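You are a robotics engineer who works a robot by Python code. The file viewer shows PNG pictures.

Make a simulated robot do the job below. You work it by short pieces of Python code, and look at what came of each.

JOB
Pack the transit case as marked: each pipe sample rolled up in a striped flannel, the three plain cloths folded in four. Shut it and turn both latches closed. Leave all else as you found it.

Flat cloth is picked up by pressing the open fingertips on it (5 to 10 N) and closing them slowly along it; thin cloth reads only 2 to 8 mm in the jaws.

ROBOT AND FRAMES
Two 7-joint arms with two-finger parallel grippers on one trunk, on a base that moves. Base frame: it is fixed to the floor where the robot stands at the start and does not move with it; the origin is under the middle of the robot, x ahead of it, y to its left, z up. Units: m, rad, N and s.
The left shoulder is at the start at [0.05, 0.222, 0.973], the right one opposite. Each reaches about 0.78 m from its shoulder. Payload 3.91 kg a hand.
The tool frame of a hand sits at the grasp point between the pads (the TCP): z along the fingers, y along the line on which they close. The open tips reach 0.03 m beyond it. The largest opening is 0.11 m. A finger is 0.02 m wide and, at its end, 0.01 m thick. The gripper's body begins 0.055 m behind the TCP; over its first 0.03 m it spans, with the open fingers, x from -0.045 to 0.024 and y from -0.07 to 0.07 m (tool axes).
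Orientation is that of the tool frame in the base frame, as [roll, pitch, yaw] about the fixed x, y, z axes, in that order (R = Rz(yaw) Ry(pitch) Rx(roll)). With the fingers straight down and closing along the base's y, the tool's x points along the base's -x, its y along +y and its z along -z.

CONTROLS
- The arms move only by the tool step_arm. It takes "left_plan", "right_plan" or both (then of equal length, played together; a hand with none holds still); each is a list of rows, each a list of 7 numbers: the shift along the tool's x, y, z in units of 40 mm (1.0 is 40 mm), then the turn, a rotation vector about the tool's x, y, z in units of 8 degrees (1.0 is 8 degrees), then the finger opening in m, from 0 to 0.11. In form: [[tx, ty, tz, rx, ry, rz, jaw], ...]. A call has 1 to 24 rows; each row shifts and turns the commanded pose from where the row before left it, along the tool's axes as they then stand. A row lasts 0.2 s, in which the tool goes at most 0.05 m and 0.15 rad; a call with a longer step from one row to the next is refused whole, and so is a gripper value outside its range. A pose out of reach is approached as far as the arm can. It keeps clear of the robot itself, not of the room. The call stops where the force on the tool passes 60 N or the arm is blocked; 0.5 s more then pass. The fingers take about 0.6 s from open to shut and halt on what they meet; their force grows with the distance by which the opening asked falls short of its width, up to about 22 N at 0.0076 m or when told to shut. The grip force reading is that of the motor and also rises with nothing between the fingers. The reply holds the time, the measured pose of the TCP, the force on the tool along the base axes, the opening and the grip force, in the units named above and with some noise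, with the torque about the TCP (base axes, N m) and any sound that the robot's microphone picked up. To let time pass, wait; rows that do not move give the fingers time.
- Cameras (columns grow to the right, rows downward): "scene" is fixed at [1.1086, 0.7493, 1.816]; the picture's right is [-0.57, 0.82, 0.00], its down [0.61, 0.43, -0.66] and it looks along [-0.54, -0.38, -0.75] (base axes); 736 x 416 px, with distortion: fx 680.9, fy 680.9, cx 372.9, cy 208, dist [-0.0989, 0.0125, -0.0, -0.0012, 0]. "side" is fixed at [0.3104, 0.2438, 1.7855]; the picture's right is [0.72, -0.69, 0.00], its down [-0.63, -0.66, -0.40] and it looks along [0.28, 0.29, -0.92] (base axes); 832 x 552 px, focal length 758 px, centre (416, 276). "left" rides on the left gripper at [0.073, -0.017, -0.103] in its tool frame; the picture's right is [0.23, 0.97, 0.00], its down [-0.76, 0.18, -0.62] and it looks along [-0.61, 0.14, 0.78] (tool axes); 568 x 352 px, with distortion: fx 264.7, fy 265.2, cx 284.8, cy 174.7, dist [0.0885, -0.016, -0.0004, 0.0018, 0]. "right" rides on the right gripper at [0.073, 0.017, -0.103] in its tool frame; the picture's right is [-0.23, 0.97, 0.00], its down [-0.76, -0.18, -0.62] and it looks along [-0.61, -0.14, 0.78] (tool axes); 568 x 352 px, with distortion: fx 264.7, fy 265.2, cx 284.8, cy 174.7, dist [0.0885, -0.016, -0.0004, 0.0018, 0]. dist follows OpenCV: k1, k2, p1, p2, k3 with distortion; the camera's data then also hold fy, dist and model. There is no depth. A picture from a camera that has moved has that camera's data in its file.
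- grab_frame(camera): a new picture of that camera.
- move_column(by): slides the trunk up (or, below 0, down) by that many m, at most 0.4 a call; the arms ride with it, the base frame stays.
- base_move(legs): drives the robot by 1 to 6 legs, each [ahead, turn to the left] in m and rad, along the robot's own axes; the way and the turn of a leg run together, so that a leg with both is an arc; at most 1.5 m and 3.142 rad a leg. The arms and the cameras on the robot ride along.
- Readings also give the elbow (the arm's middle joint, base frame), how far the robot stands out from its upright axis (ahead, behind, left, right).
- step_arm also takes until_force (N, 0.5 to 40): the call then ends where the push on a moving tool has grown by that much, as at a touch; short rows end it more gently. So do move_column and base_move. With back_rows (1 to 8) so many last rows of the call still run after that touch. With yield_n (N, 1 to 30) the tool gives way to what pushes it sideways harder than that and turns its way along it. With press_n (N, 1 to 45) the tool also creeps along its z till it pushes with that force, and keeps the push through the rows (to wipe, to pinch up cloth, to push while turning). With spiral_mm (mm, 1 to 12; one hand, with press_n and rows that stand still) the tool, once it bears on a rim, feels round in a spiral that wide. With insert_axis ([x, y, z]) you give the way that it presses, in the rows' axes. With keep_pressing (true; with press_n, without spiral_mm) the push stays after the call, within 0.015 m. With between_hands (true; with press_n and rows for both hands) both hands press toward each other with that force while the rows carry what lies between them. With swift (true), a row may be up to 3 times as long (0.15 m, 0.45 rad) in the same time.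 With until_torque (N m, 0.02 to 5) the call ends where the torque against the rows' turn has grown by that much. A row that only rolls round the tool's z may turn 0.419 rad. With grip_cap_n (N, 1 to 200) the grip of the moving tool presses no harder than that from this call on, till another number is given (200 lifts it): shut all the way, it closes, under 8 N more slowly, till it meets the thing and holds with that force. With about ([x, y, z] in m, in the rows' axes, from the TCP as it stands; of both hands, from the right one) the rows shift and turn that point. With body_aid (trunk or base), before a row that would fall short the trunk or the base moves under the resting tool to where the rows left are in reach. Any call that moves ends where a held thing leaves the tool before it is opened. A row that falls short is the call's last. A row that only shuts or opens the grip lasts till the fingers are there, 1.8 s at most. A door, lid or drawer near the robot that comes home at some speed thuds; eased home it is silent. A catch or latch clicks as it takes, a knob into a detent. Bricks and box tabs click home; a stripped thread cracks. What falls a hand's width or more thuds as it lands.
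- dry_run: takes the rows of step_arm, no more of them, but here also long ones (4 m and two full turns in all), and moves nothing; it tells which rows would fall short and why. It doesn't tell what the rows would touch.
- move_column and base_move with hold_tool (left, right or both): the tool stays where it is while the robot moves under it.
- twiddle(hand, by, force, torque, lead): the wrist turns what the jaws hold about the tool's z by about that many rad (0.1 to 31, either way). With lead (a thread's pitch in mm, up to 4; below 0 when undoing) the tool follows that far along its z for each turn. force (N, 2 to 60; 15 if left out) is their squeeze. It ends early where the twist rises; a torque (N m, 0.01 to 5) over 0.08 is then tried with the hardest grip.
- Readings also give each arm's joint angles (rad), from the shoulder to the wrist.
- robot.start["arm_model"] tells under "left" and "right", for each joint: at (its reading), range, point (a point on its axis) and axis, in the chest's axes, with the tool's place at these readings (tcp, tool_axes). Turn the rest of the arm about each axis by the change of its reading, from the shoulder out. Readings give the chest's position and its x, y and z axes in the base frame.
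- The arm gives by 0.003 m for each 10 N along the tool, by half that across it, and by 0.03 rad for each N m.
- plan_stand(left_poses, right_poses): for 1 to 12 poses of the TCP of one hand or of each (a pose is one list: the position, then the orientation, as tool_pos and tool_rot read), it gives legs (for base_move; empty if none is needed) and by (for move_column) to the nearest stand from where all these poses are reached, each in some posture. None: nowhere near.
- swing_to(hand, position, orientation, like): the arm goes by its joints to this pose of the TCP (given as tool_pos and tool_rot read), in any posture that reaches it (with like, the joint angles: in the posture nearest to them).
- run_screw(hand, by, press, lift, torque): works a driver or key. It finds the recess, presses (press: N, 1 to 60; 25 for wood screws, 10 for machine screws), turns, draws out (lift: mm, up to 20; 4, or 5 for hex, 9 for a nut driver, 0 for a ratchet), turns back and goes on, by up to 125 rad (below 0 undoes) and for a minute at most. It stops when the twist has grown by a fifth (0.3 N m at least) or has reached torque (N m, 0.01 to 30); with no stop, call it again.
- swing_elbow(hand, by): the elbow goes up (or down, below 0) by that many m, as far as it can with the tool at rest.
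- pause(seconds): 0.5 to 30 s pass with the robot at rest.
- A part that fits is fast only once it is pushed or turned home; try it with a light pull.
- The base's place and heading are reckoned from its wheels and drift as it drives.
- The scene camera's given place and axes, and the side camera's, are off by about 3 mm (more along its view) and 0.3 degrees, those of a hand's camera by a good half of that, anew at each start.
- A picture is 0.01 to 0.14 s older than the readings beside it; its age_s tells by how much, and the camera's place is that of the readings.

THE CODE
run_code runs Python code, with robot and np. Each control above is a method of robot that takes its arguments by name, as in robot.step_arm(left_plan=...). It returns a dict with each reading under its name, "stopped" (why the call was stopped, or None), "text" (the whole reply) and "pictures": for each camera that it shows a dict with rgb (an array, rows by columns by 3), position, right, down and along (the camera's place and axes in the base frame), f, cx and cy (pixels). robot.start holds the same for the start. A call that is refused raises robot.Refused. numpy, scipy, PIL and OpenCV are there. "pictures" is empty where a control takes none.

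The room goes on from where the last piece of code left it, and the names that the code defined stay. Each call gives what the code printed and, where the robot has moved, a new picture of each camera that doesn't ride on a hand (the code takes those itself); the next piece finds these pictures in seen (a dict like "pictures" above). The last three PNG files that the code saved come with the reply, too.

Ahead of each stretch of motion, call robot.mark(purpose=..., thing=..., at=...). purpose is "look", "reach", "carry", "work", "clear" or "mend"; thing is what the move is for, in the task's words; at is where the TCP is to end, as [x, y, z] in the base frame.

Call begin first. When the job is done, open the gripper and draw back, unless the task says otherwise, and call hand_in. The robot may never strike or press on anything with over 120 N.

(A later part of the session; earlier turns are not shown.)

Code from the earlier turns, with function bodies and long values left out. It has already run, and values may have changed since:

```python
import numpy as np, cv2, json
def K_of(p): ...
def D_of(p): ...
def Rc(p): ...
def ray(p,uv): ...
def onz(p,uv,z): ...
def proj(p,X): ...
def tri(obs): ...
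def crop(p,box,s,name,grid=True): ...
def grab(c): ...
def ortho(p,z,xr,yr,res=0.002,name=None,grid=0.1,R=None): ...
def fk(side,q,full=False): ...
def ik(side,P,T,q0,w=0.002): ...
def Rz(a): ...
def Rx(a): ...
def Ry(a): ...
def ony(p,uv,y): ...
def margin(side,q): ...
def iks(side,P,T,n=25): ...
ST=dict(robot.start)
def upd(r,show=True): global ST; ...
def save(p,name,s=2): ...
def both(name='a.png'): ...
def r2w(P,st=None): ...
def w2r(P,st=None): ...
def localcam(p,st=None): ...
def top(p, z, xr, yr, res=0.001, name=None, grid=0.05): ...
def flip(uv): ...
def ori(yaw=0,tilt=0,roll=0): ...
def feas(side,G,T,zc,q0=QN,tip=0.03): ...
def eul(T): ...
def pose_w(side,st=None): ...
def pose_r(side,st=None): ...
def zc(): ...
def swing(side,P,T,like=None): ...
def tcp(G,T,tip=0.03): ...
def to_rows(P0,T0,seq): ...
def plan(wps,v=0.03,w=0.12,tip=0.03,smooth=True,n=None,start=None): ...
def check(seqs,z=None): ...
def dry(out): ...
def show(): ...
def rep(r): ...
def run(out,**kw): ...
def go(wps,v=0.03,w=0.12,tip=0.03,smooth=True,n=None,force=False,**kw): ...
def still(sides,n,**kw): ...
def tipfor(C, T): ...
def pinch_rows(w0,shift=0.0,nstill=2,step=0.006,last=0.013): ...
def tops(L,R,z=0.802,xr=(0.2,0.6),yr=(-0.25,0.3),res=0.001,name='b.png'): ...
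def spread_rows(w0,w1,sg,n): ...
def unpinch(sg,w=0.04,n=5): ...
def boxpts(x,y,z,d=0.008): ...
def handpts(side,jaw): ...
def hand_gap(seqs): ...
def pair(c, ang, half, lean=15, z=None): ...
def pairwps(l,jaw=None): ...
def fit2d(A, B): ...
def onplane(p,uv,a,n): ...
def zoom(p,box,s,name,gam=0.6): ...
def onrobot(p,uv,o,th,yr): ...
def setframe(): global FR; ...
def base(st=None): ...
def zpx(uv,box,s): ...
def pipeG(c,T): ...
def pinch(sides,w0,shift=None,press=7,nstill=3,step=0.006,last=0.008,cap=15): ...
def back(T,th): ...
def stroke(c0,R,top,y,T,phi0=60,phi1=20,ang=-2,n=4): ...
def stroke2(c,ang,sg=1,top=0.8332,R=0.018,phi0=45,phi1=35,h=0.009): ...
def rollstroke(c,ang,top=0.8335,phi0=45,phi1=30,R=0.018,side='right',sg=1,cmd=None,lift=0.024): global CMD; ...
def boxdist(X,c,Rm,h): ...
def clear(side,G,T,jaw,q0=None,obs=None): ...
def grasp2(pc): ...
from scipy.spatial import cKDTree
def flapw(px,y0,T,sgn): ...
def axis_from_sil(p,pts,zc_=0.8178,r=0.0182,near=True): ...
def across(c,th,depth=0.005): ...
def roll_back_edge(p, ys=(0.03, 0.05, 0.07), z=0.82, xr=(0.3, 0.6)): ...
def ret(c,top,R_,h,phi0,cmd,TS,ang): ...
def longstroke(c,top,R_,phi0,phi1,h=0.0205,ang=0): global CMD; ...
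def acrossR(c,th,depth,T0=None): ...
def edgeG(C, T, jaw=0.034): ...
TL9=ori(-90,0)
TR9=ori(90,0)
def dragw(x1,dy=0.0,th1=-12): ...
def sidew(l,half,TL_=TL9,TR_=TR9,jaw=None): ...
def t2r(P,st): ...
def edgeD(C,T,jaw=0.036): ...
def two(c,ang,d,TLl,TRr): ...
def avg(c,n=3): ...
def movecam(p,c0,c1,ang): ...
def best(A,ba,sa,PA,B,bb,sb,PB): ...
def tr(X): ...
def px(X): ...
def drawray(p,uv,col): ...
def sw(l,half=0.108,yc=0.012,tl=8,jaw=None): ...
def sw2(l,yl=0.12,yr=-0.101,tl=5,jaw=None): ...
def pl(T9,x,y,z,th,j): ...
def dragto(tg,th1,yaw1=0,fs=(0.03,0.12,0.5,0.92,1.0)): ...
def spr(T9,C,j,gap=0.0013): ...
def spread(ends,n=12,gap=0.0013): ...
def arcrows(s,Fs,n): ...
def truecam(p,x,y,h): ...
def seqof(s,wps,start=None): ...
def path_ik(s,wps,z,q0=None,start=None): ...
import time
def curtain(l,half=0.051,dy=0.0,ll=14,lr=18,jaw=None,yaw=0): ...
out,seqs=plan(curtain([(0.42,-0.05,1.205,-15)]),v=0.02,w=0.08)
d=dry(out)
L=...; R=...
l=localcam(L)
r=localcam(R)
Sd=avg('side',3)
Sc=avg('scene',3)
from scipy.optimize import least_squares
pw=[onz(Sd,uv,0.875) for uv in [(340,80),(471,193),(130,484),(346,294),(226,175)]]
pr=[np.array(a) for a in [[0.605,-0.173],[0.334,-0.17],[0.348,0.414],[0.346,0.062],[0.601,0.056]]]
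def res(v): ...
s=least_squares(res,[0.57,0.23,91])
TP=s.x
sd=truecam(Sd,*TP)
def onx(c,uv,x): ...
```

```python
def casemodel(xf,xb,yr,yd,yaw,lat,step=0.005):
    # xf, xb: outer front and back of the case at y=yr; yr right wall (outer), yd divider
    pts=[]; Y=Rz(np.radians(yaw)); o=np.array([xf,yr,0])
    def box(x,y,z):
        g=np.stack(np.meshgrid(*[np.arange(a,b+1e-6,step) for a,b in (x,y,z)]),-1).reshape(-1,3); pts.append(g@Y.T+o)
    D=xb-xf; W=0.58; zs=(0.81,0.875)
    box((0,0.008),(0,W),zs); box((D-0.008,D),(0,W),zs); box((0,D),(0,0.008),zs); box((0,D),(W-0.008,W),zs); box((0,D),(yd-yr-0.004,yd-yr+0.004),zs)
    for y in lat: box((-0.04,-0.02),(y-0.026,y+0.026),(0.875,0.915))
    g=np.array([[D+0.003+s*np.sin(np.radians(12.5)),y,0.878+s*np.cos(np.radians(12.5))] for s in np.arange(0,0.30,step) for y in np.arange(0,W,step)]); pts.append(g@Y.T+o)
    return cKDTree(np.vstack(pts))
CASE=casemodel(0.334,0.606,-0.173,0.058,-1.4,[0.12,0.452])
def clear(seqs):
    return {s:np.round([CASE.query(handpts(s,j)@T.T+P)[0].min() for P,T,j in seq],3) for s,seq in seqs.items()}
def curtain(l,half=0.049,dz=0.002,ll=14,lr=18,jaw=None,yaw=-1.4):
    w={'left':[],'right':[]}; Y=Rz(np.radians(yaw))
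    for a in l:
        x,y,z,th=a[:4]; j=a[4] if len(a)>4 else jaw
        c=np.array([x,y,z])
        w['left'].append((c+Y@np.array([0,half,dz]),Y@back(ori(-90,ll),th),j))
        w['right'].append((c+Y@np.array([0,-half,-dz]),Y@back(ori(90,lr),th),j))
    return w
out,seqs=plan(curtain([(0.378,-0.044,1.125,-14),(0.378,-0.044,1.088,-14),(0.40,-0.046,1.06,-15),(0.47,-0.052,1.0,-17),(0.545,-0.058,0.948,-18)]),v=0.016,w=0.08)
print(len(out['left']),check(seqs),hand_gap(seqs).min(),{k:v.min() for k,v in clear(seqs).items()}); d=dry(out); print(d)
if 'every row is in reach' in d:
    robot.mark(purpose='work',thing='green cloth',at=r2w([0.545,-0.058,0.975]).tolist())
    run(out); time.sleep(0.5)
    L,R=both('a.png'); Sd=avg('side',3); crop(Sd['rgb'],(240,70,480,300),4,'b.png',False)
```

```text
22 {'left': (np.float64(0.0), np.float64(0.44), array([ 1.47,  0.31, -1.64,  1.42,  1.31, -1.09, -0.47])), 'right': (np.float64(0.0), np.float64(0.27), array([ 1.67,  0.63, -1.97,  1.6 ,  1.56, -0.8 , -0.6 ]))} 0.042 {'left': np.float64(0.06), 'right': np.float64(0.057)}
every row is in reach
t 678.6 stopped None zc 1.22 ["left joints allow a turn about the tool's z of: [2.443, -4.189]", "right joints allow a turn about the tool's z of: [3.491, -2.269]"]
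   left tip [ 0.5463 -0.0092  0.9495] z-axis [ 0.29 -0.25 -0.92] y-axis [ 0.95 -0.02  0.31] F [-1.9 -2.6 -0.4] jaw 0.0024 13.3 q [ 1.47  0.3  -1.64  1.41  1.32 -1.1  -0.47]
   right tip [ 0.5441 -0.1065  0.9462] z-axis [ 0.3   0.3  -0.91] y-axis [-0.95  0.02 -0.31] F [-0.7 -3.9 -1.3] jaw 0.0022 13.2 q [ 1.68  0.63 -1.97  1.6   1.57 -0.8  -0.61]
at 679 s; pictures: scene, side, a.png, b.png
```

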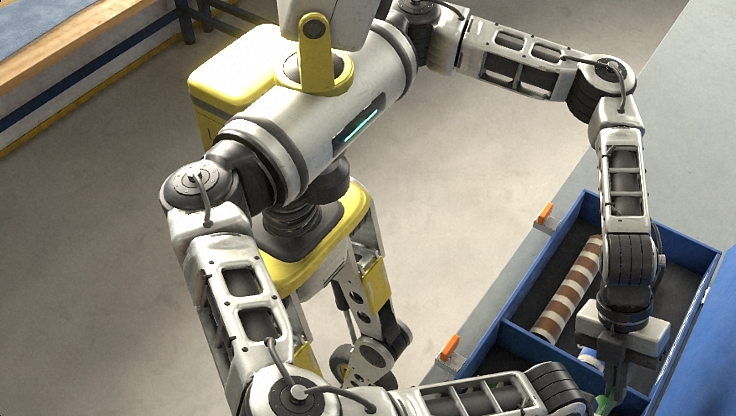

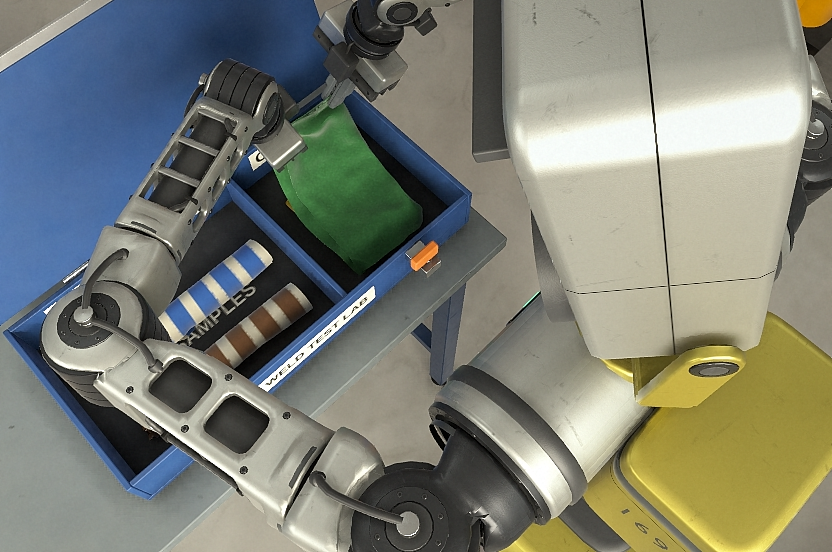

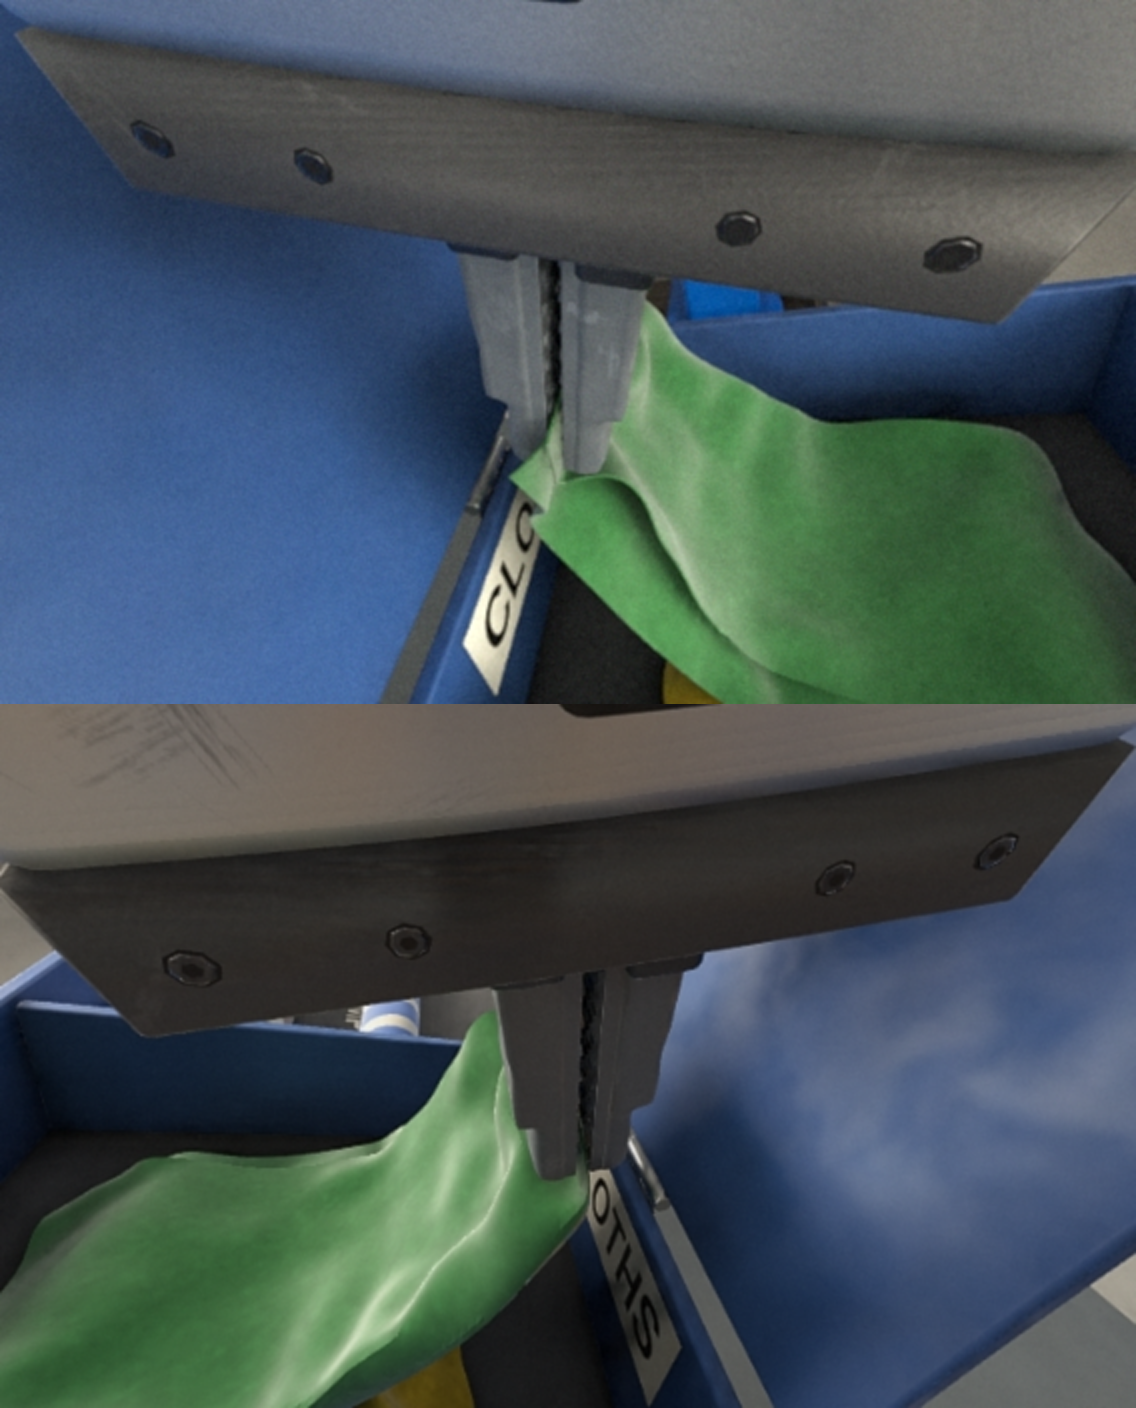

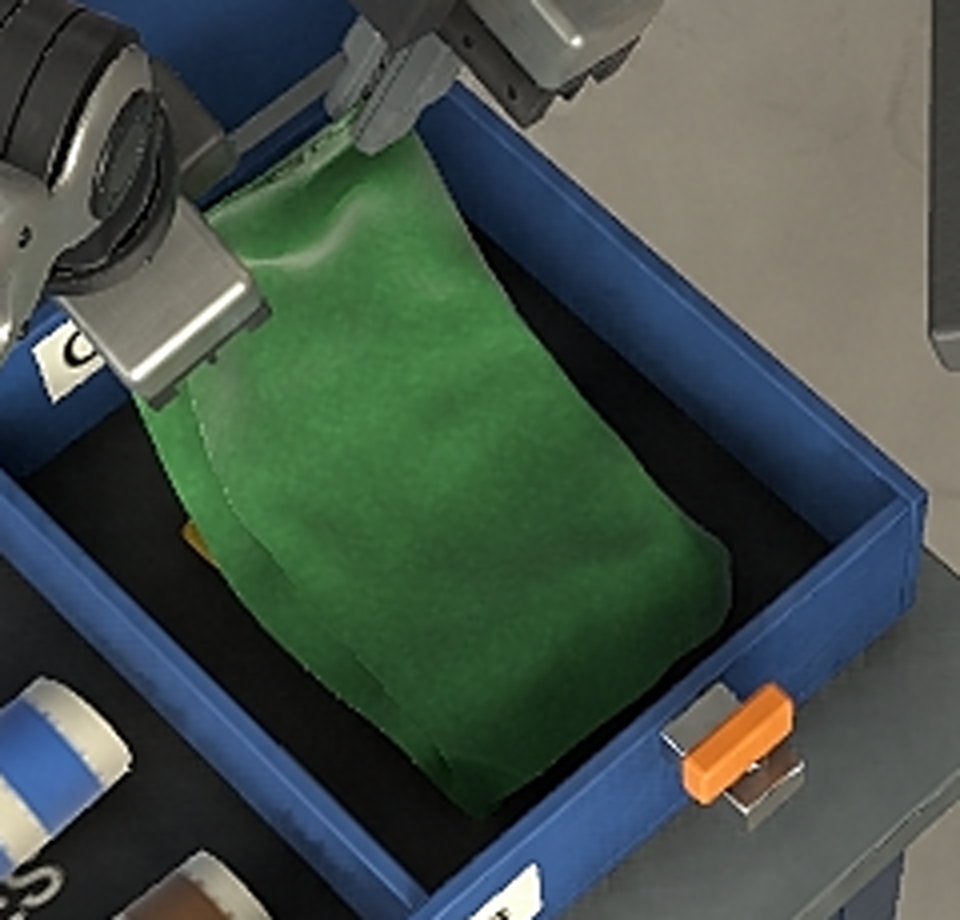

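```python
sd=truecam(Sd,*TP)
def sp(uv,box=(240,70),s=4): return (box[0]+(uv[0]+.5)/s-.5,box[1]+(uv[1]+.5)/s-.5)
for uv in [(480,820),(600,725),(722,625),(725,548),(300,665),(215,565)]:
    print(uv,onz(sd,sp(uv),0.815).round(3),onz(sd,sp(uv),0.83).round(3))
for endx,th in [(0.40,-5),(0.40,0),(0.395,5),(0.39,10)]:
    out,seqs=plan(curtain([(0.53,-0.058,0.935,-16),(0.47,-0.06,0.905,-10),(0.42,-0.062,0.865,th-2),(endx,-0.062,0.84,th)]),v=0.014,w=0.06)
    print(endx,th,len(out['left']),check(seqs),clear(seqs))
```

```text
(480, 820) [0.377 0.014 0.815] [0.371 0.018 0.83 ]
(600, 725) [ 0.373 -0.041  0.815] [ 0.368 -0.037  0.83 ]
(722, 625) [ 0.371 -0.1    0.815] [ 0.365 -0.095  0.83 ]
(725, 548) [ 0.392 -0.124  0.815] [ 0.386 -0.118  0.83 ]
(300, 665) [0.467 0.017 0.815] [0.46  0.021 0.83 ]
(215, 565) [0.519 0.012 0.815] [0.511 0.016 0.83 ]
0.4 -5 14 {'left': (np.float64(0.0), np.float64(0.72), array([ 1.27,  0.37, -1.77,  1.71,  1.2 , -1.06, -0.18])), 'right': (np.float64(0.0), np.float64(0.45), array([ 1.52,  0.72, -2.11,  1.9 ,  1.34, -0.72, -0.32]))} {'left': array([0.064, 0.071, 0.068, 0.065, 0.063, 0.06 , 0.058, 0.056, 0.055, 0.053, 0.047, 0.036, 0.025, 0.013]), 'right': array([0.062, 0.069, 0.07 , 0.066, 0.063, 0.06 , 0.056, 0.053, 0.05 , 0.047, 0.044, 0.038, 0.028, 0.019])}
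0.4 0 14 {'left': (np.float64(0.0), np.float64(0.72), array([ 1.27,  0.35, -1.74,  1.64,  1.33, -1.09, -0.27])), 'right': (np.float64(0.0), np.float64(0.47), array([ 1.51,  0.7 , -2.09,  1.82,  1.52, -0.76, -0.45]))} {'left': array([0.064, 0.071, 0.068, 0.065, 0.063, 0.06 , 0.058, 0.056, 0.055, 0.054, 0.052, 0.046, 0.034, 0.023]), 'right': array([0.062, 0.069, 0.07 , 0.066, 0.063, 0.06 , 0.056, 0.053, 0.05 , 0.047, 0.044, 0.041, 0.036, 0.026])}
0.395 5 14 {'left': (np.float64(0.0), np.float64(0.72), array([ 1.26,  0.34, -1.72,  1.58,  1.44, -1.13, -0.34])), 'right': (np.float64(0.0), np.float64(0.5), array([ 1.49,  0.69, -2.06,  1.77,  1.66, -0.81, -0.55]))} {'left': array([0.065, 0.071, 0.068, 0.065, 0.062, 0.06 , 0.058, 0.056, 0.055, 0.054, 0.052, 0.05 , 0.041, 0.029]), 'right': array([0.062, 0.069, 0.069, 0.066, 0.062, 0.059, 0.056, 0.053, 0.05 , 0.047, 0.043, 0.04 , 0.037, 0.031])}
0.39 10 15 {'left': (np.float64(0.0), np.float64(0.71), array([ 1.24,  0.32, -1.69,  1.51,  1.53, -1.17, -0.41])), 'right': (np.float64(0.0), np.float64(0.53), array([ 1.47,  0.67, -2.03,  1.71,  1.78, -0.88, -0.63]))} {'left': array([0.065, 0.071, 0.068, 0.065, 0.062, 0.06 , 0.058, 0.056, 0.055, 0.054, 0.052, 0.051, 0.049, 0.045, 0.034]), 'right': array([0.062, 0.069, 0.069, 0.066, 0.062, 0.059, 0.056, 0.054, 0.051, 0.048, 0.045, 0.042, 0.039, 0.034, 0.025])}
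at 679 s; pictures: none, as the robot has not moved
```

```python
out,seqs=plan(curtain([(0.537,-0.059,0.925,-16),(0.49,-0.06,0.902,-11),(0.435,-0.062,0.875,-5),(0.402,-0.062,0.853,-2)]),v=0.013,w=0.06)
print(len(out['left']),{k:v.min() for k,v in clear(seqs).items()}); d=dry(out); print(d)
if 'every row is in reach' in d:
    robot.mark(purpose='work',thing='green cloth',at=r2w([0.402,-0.062,0.88]).tolist())
    run(out); time.sleep(0.3)
    L,R=both('a.png'); Sd=avg('side',3); crop(Sd['rgb'],(240,70,480,300),4,'b.png',False)
```

```text
14 {'left': np.float64(0.031), 'right': np.float64(0.034)}
every row is in reach
t 682.0 stopped None zc 1.22 ["left joints allow a turn about the tool's z of: [2.793, -3.84]", "right joints allow a turn about the tool's z of: [3.491, -2.618]"]
   left tip [ 0.4032 -0.0129  0.8545] z-axis [ 0.03 -0.25 -0.97] y-axis [ 1.   -0.02  0.04] F [ 0.7 -3.   0.8] jaw 0.0024 13.5 q [ 1.28  0.37 -1.73  1.69  1.29 -1.1  -0.23]
   right tip [ 0.4005 -0.1106  0.8508] z-axis [ 0.05  0.31 -0.95] y-axis [-1.    0.03 -0.04] F [ 1.8 -4.4 -1.5] jaw 0.0022 13.1 q [ 1.53  0.73 -2.08  1.88  1.45 -0.77 -0.39]
at 682 s; pictures: scene, side, a.png, b.png
```

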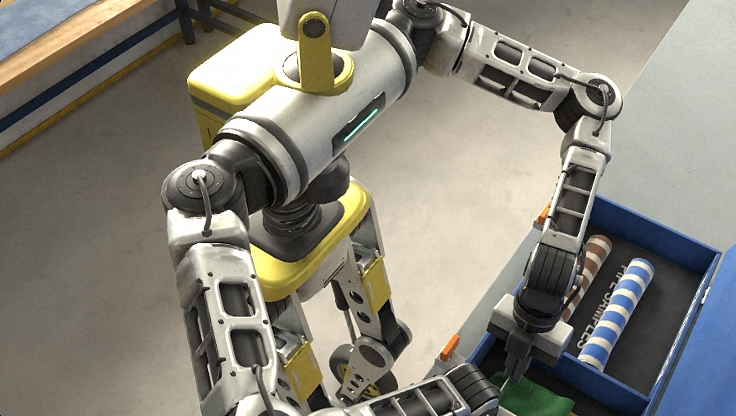

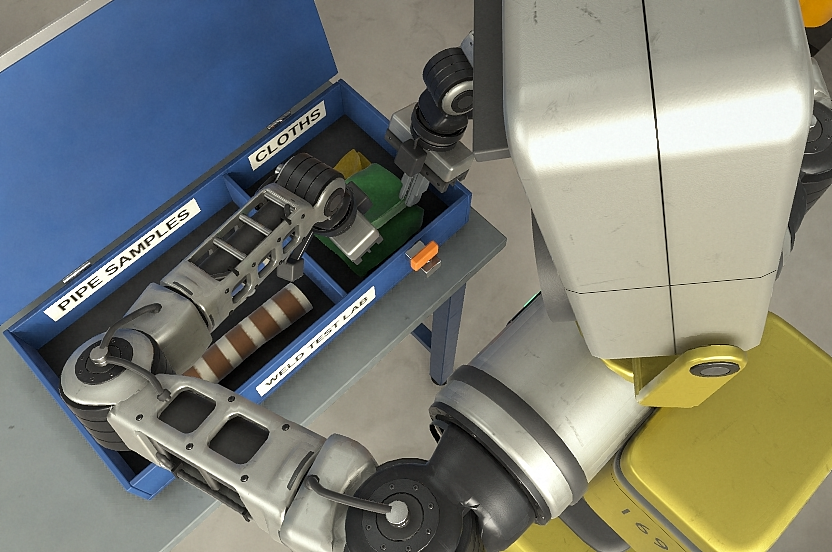

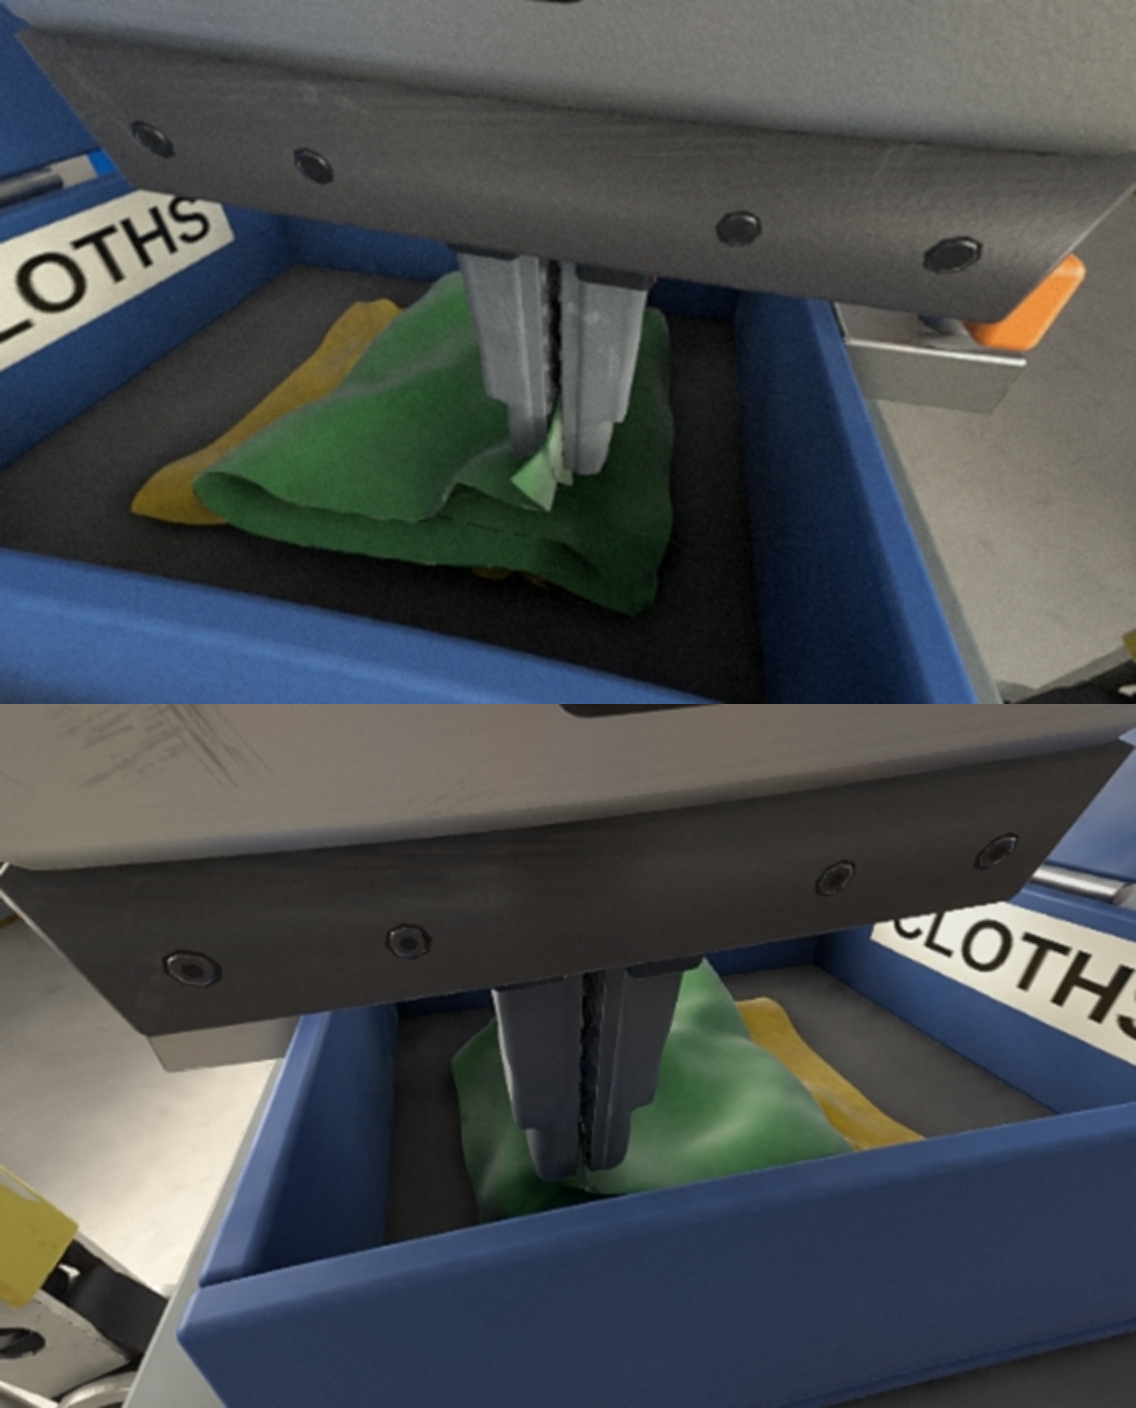

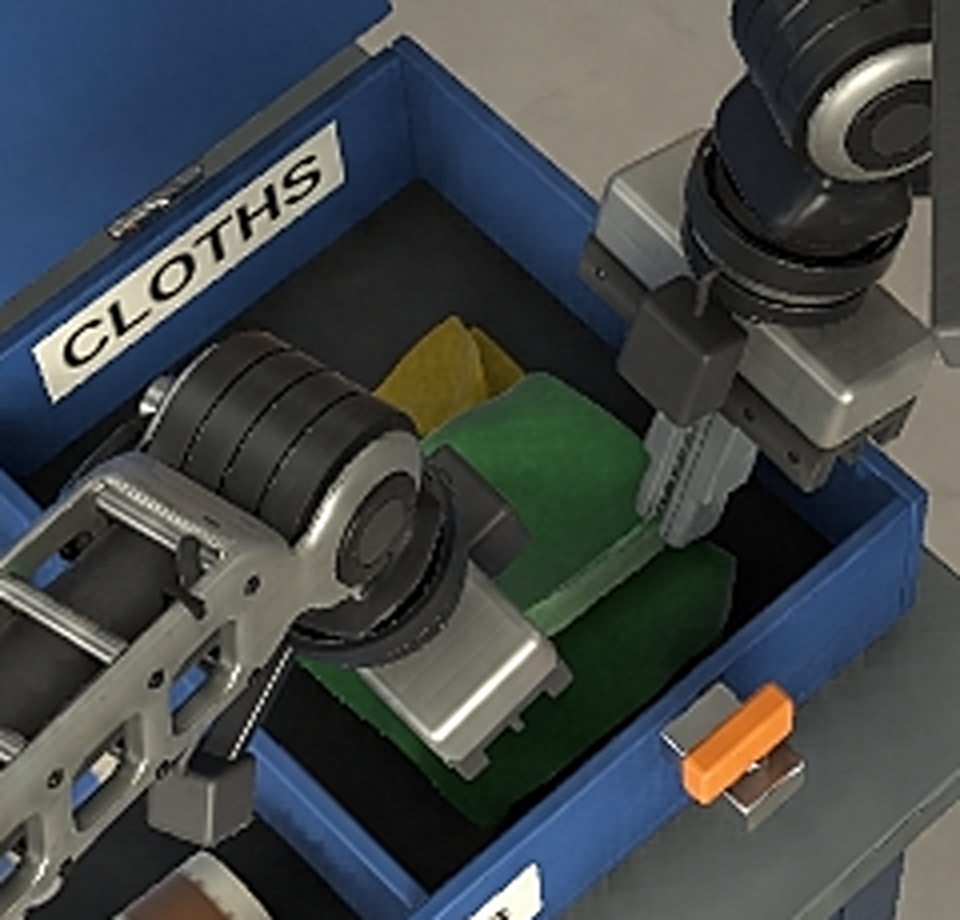

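```python
o1,s1=plan(curtain([(0.397,-0.062,0.845,0,0.0),(0.396,-0.062,0.845,1,0.024)]),v=0.006,w=0.06,n=4)
print(clear(s1))
robot.mark(purpose='clear',thing='green cloth',at=r2w([0.39,-0.062,0.98]).tolist())
run(o1,grip_cap_n=200)
o2,s2=plan(curtain([(0.384,-0.062,0.847,5,0.024),(0.380,-0.062,0.875,5,0.024),(0.40,-0.06,0.96,0,0.03)]),v=0.014,w=0.06)
print(clear(s2))
if ST['left_opening']>0.015 and ST['right_opening']>0.015 and min(v.min() for v in clear(s2).values())>0.008:
    run(o2)
    L,R=both('a.png'); Sd=avg('side',3); crop(Sd['rgb'],(240,70,480,300),4,'b.png',False)
```

```text
{'left': array([0.028, 0.026, 0.026, 0.027]), 'right': array([0.03 , 0.029, 0.029, 0.028])}
t 683.4 stopped None zc 1.22 ["left joints allow a turn about the tool's z of: [2.618, -3.84]", "right joints allow a turn about the tool's z of: [3.491, -2.443]"]
   left tip [ 0.3976 -0.0123  0.8476] z-axis [-0.02 -0.24 -0.97] y-axis [ 1.   -0.02 -0.02] F [ 0.3 -1.5  0. ] jaw 0.0243 0.0 q [ 1.27  0.36 -1.72  1.65  1.34 -1.11 -0.27]
   right tip [ 0.3956 -0.1111  0.843 ] z-axis [-0.02  0.31 -0.95] y-axis [-1.    0.02  0.02] F [ 2.7 -3.6 -0.5] jaw 0.0242 0.1 q [ 1.52  0.71 -2.09  1.83  1.56 -0.77 -0.48]
{'left': array([0.018, 0.014, 0.012, 0.015, 0.026, 0.037, 0.044, 0.051, 0.062, 0.074]), 'right': array([0.018, 0.014, 0.012, 0.013, 0.022, 0.033, 0.046, 0.053, 0.062, 0.074])}
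t 685.9 stopped None zc 1.22 ["left joints allow a turn about the tool's z of: [2.793, -3.142]", "right joints allow a turn about the tool's z of: [3.665, -2.443]"]
   left tip [ 0.4014 -0.0115  0.9627] z-axis [-0.01 -0.24 -0.97] y-axis [ 1.   -0.03 -0.  ] F [-0.2 -1.9 -1.4] jaw 0.0304 0.1 q [ 1.46  0.4  -1.59  1.78  1.52 -1.29 -0.22]
   right tip [ 0.3982 -0.1093  0.9583] z-axis [ 0.01  0.31 -0.95] y-axis [-1.    0.02 -0.  ] F [-0.4 -1.4 -1.9] jaw 0.0302 0.1 q [ 1.76  0.8  -1.98  1.99  1.72 -0.98 -0.44]
at 686 s; pictures: scene, side, a.png, b.png
```

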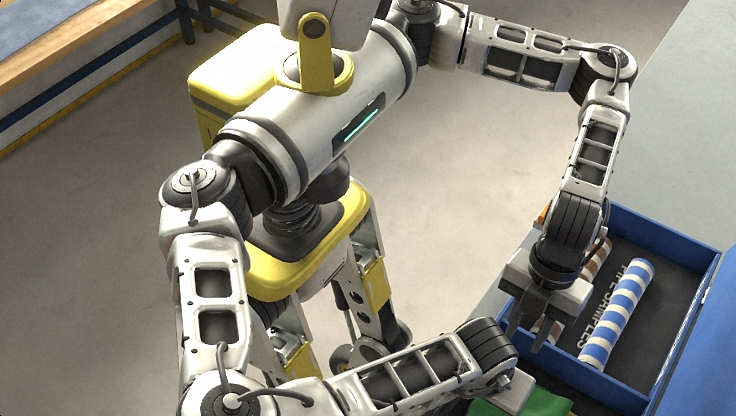

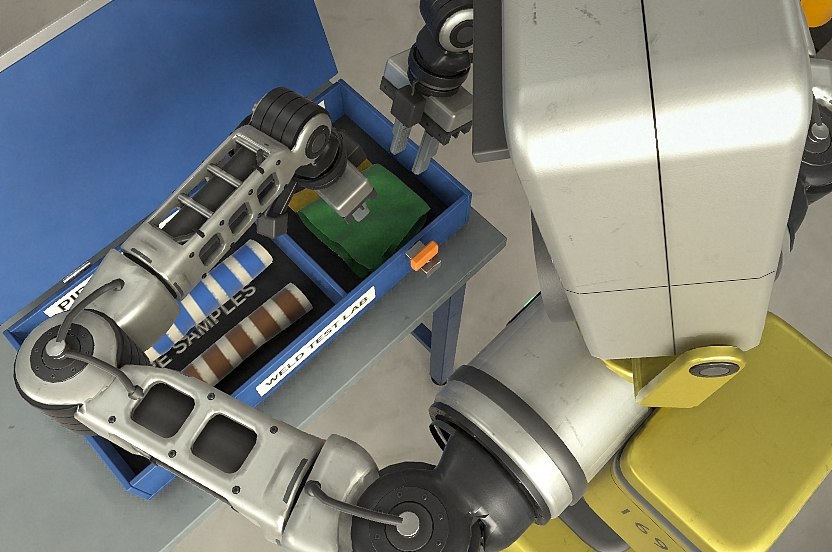

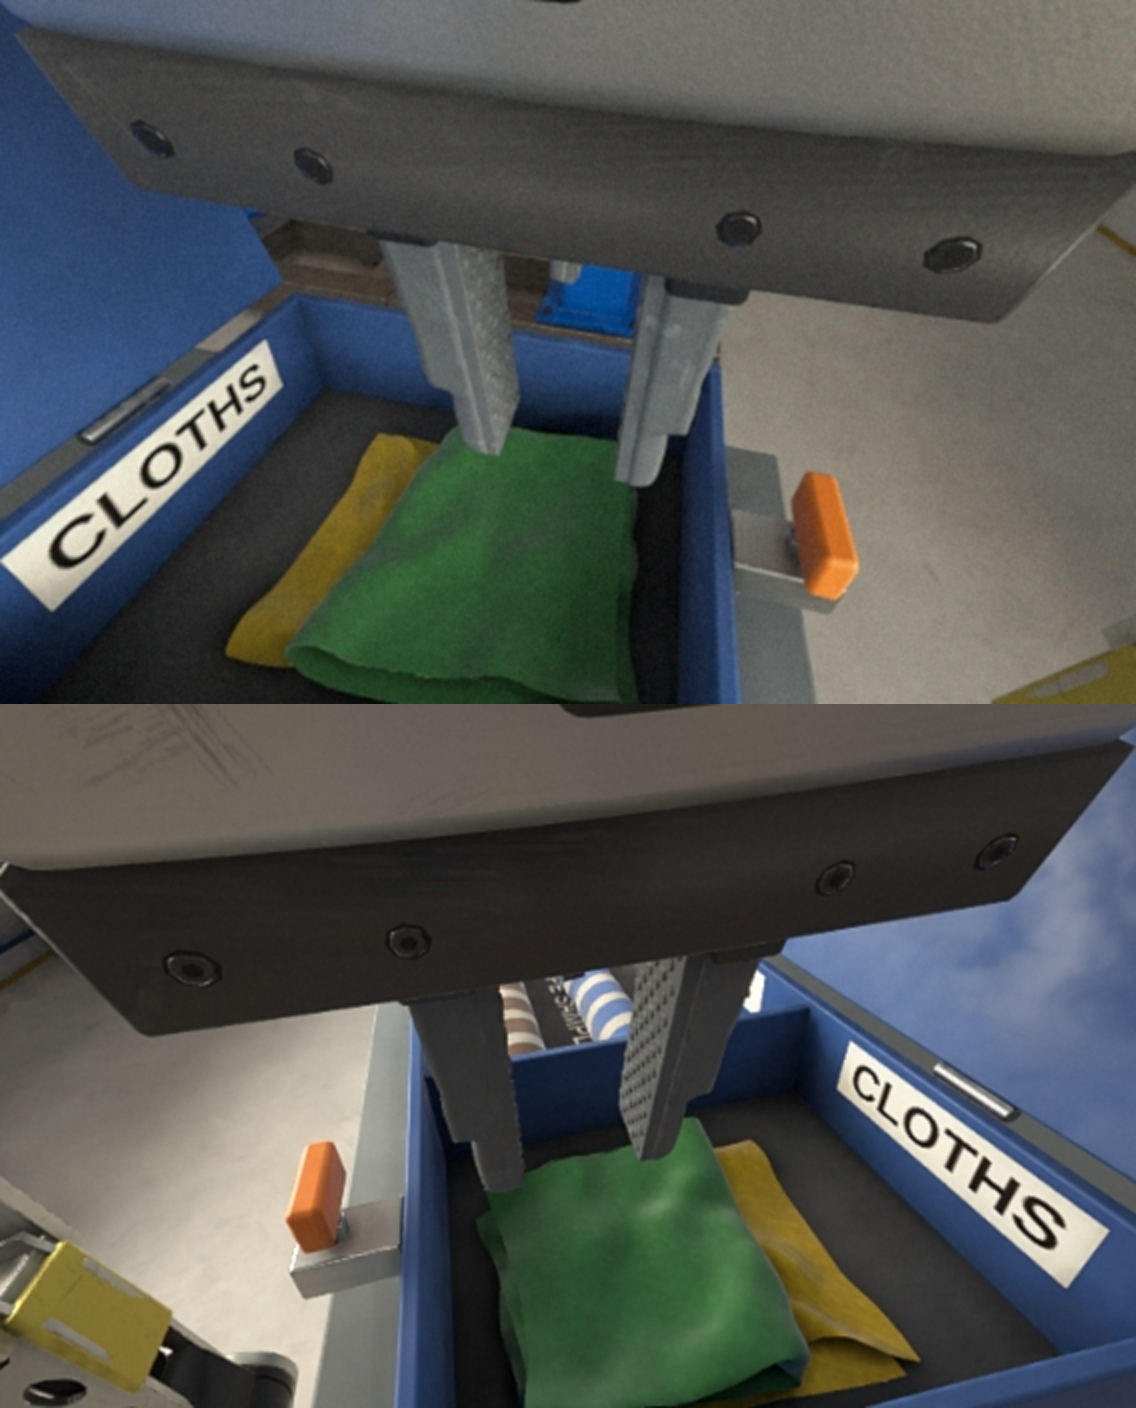

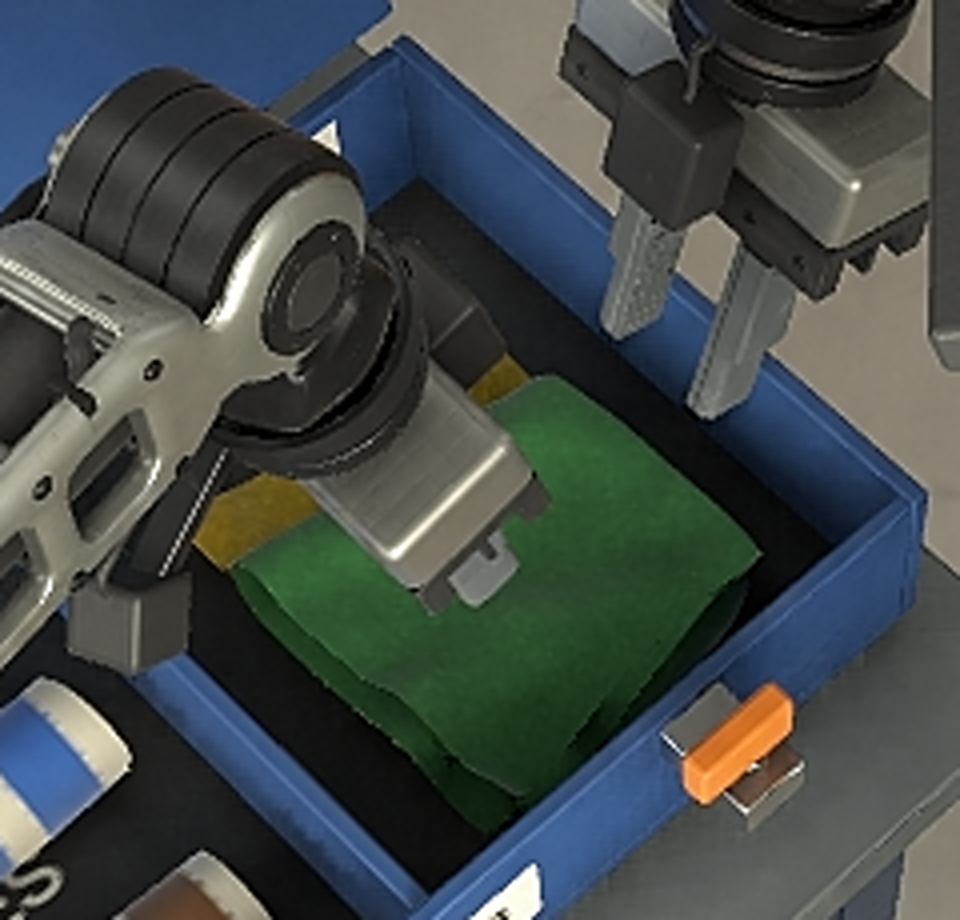

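```python
wps={'left':[([0.43,0.10,1.01],back(ori(-90,6),-12),0.034),([0.46,0.25,1.03],back(TL9,-22),0.034)],
     'right':[([0.43,-0.06,1.01],back(ori(90,8),-12),0.034),([0.46,0.0,1.03],back(TR9,-22),0.034)]}
out,seqs=plan(wps,v=0.035,w=0.1); print(len(out['left']),check(seqs),hand_gap(seqs).min(),{k:v.min() for k,v in clear(seqs).items()}); d=dry(out); print(d)
if 'every row is in reach' in d:
    robot.mark(purpose='reach',thing='red cloth',at=[-0.78,0.89,0.83])
    run(out)
    r=robot.base_move(legs=[[-0.13,0],[0,1.597],[0.975,0],[0.406,-1.623]]); upd(r); setframe()
    r=robot.move_column(by=-0.07); rep(r)
    L,R=both('a.png'); tops(L,R,xr=(0.15,0.95),yr=(-0.2,0.45),res=0.0012)
```

```text
8 {'left': (np.float64(0.0), np.float64(0.42), array([ 1.66,  1.1 , -1.62,  2.09,  1.29, -1.37, -0.55])), 'right': (np.float64(0.0), np.float64(0.52), array([ 1.96,  0.22, -1.95,  1.8 ,  1.49, -1.2 ,  0.02]))} 0.047 {'left': np.float64(0.098), 'right': np.float64(0.088)}
every row is in reach
t 687.9 stopped None zc 1.22 ["left joints allow a turn about the tool's z of: [2.443, -3.491]", "right joints allow a turn about the tool's z of: [2.967, -2.967]"]
   left tip [0.4599 0.2502 1.0304] z-axis [ 0.37 -0.   -0.93] y-axis [ 0.93 -0.    0.37] F [-0.3 -2.4  0.8] jaw 0.0334 0.1 q [ 1.67  1.1  -1.63  2.09  1.3  -1.36 -0.56]
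   right tip [0.4604 0.0003 1.0298] z-axis [ 0.37 -0.   -0.93] y-axis [-0.93 -0.   -0.37] F [ 1.6 -1.8 -2.3] jaw 0.0333 0.0 q [ 1.96  0.22 -1.95  1.79  1.5  -1.21  0.01]
t 701.9 stopped None base [-0.7352, 0.3822, 1.666] chest z 1.2196
  left [-1.0233, 0.8052, 1.0576] [2.758, 0.0, -3.049] F [1.4, 0.6, -1.1] jaw 0.0334 0.0 q [1.662, 1.105, -1.627, 2.093, 1.295, -1.363, -0.552]
  right [-0.7747, 0.83, 1.058] [-2.759, 0.0, 0.092] F [2.3, 2.4, -2.3] jaw 0.0333 0.0 q [1.962, 0.22, -1.944, 1.794, 1.494, -1.208, 0.019]
   ['cut short: leg 4']
t 703.3 stopped None zc 1.15 
   left tip [0.4595 0.2494 0.9608] z-axis [ 0.38 -0.   -0.93] y-axis [ 0.93 -0.    0.38] F [-2.  -0.1 -0.9] jaw 0.0334 0.1 q [ 1.66  1.1  -1.62  2.09  1.3  -1.36 -0.55]
   right tip [ 0.4607 -0.0006  0.9605] z-axis [ 0.37 -0.   -0.93] y-axis [-0.93  0.   -0.37] F [-1.5 -2.9 -1. ] jaw 0.0333 0.0 q [ 1.96  0.22 -1.95  1.79  1.49 -1.21  0.02]
at 703 s; pictures: scene, side, a.png, b.png
```

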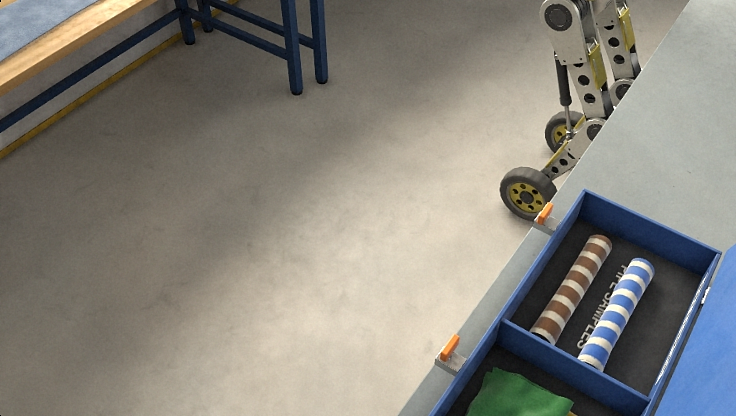

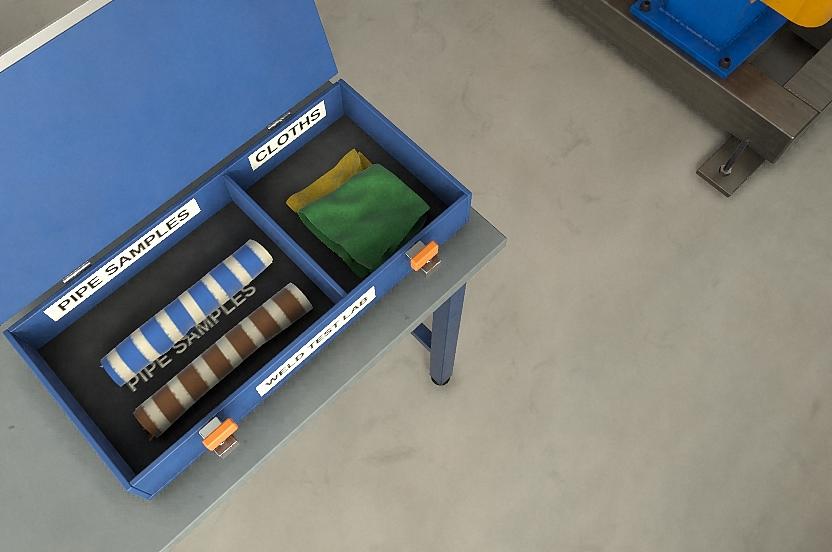

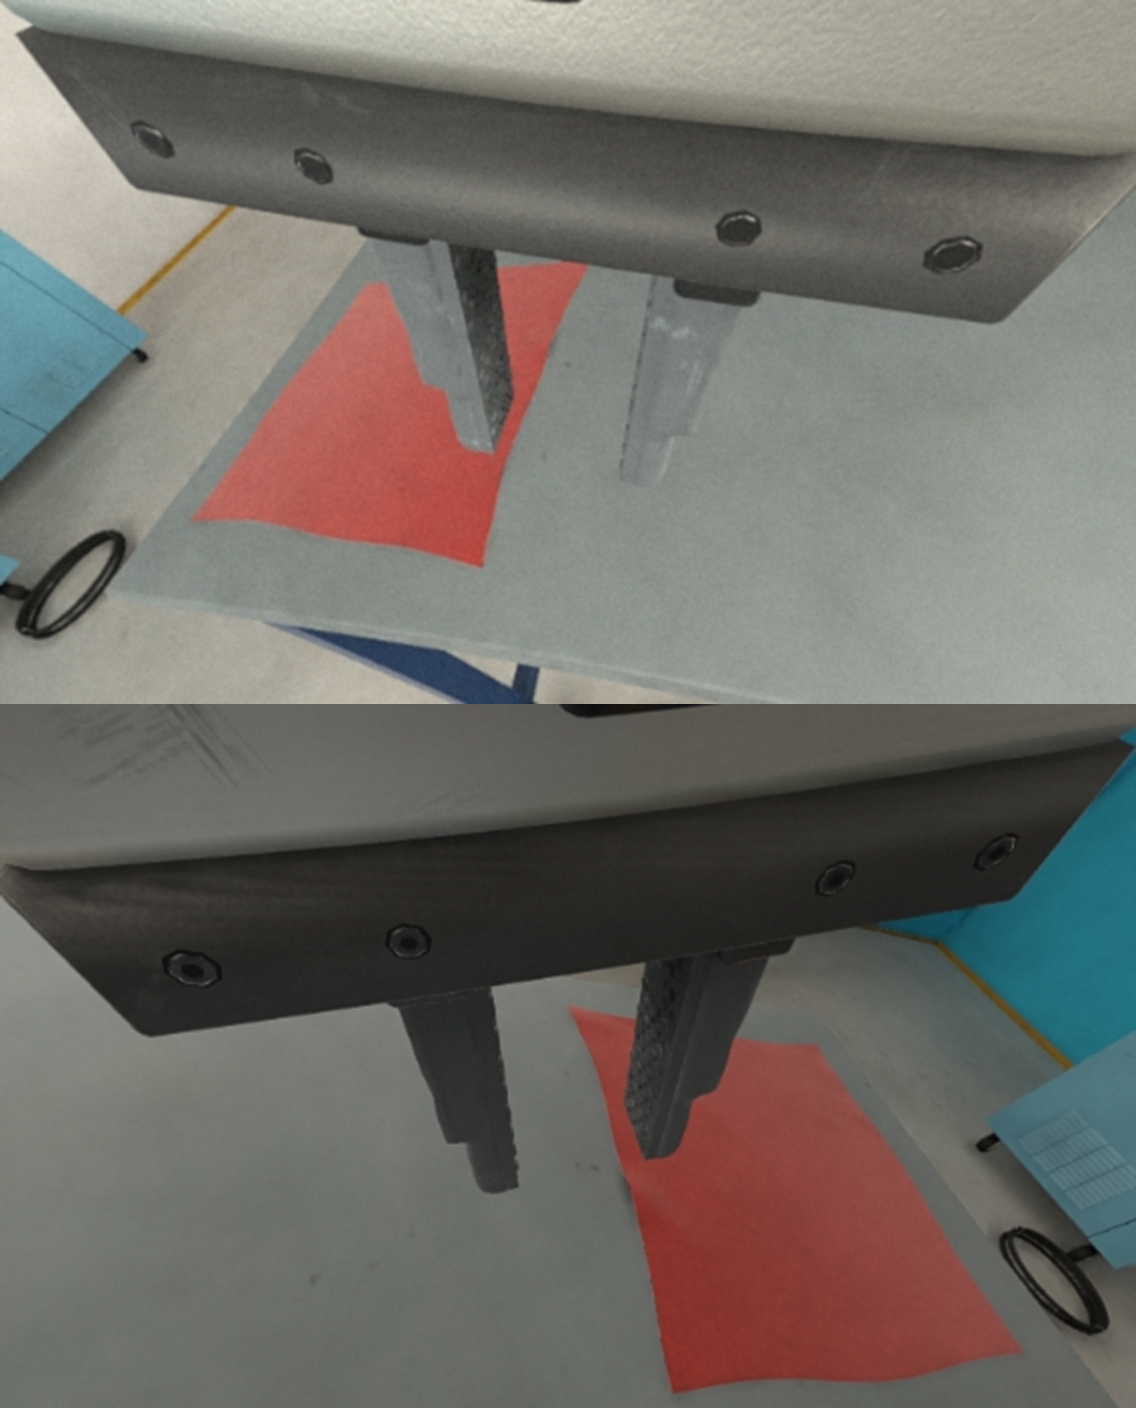

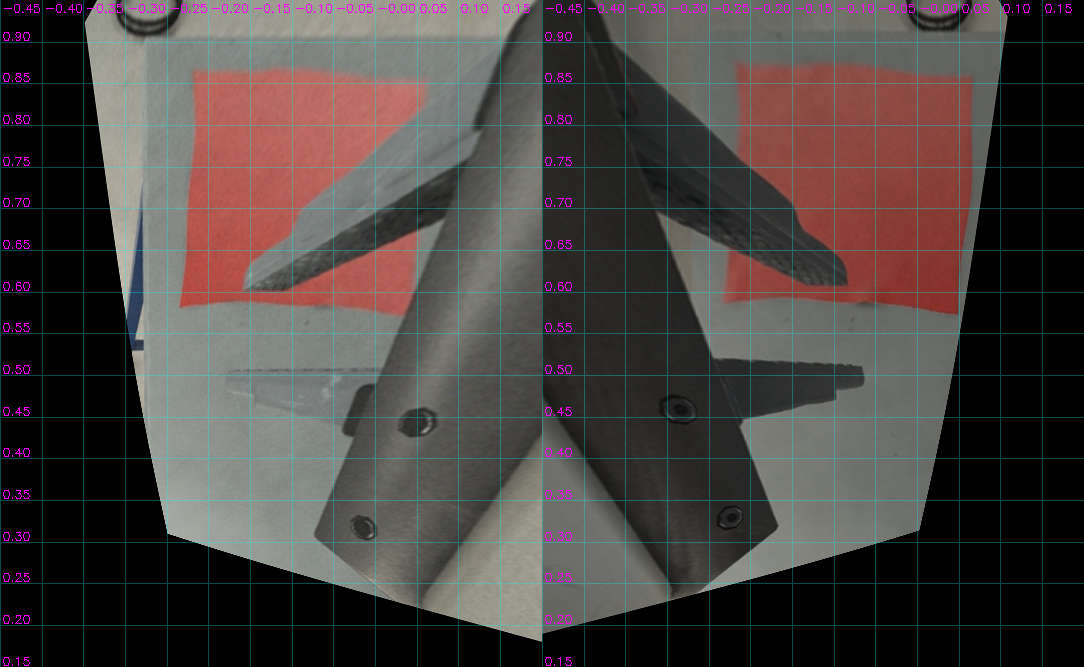

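```python
l=localcam(L); r=localcam(R)
for nm,c,uv in [('NL',l,(484,567)),('FL',l,(191,519)),('FR',l,(366,283)),('NR',r,(672,1393)),('FR',r,(1023,1353)),('NL',r,(569,1007)),('FL',r,(818,1046)),('bench BL',l,(106,590)),('bench left',l,(780,700))]:
    print(nm,onz(c,flip(uv),0.802).round(4))
wps={'left':[(*pl(TL9,0.602,0.264,0.83,-24,0.034),),(*pl(TL9,0.602,0.264,0.8025,-24,0.034),)],'right':[(*pl(TR9,0.595,0.021,0.83,-24,0.034),),(*pl(TR9,0.595,0.021,0.8025,-24,0.034),)]}
out,seqs=plan(wps,v=0.025,w=0.1); print(len(out['left']),check(seqs),seqs['left'][-1][0],dry(out))
```

```text
NL [0.5798 0.2347 0.802 ]
FL [0.8662 0.2183 0.802 ]
FR [ 0.8524 -0.0617  0.802 ]
NR [ 0.573  -0.0484  0.802 ]
FR [ 0.8567 -0.0669  0.802 ]
NL [0.5881 0.2315 0.802 ]
FL [0.8747 0.2153 0.802 ]
bench BL [0.9035 0.2751 0.802 ]
bench left [0.4198 0.2716 0.802 ]
10 {'left': (np.float64(0.0), np.float64(0.56), array([ 1.36,  0.67, -1.69,  1.2 ,  1.24, -0.94, -0.9 ])), 'right': (np.float64(0.0), np.float64(0.3), array([ 1.49, -0.1 , -2.04,  0.81,  1.45, -0.95, -0.5 ]))} [0.6136 0.264  0.8405] every row is in reach
at 703 s; pictures: scene, side
```

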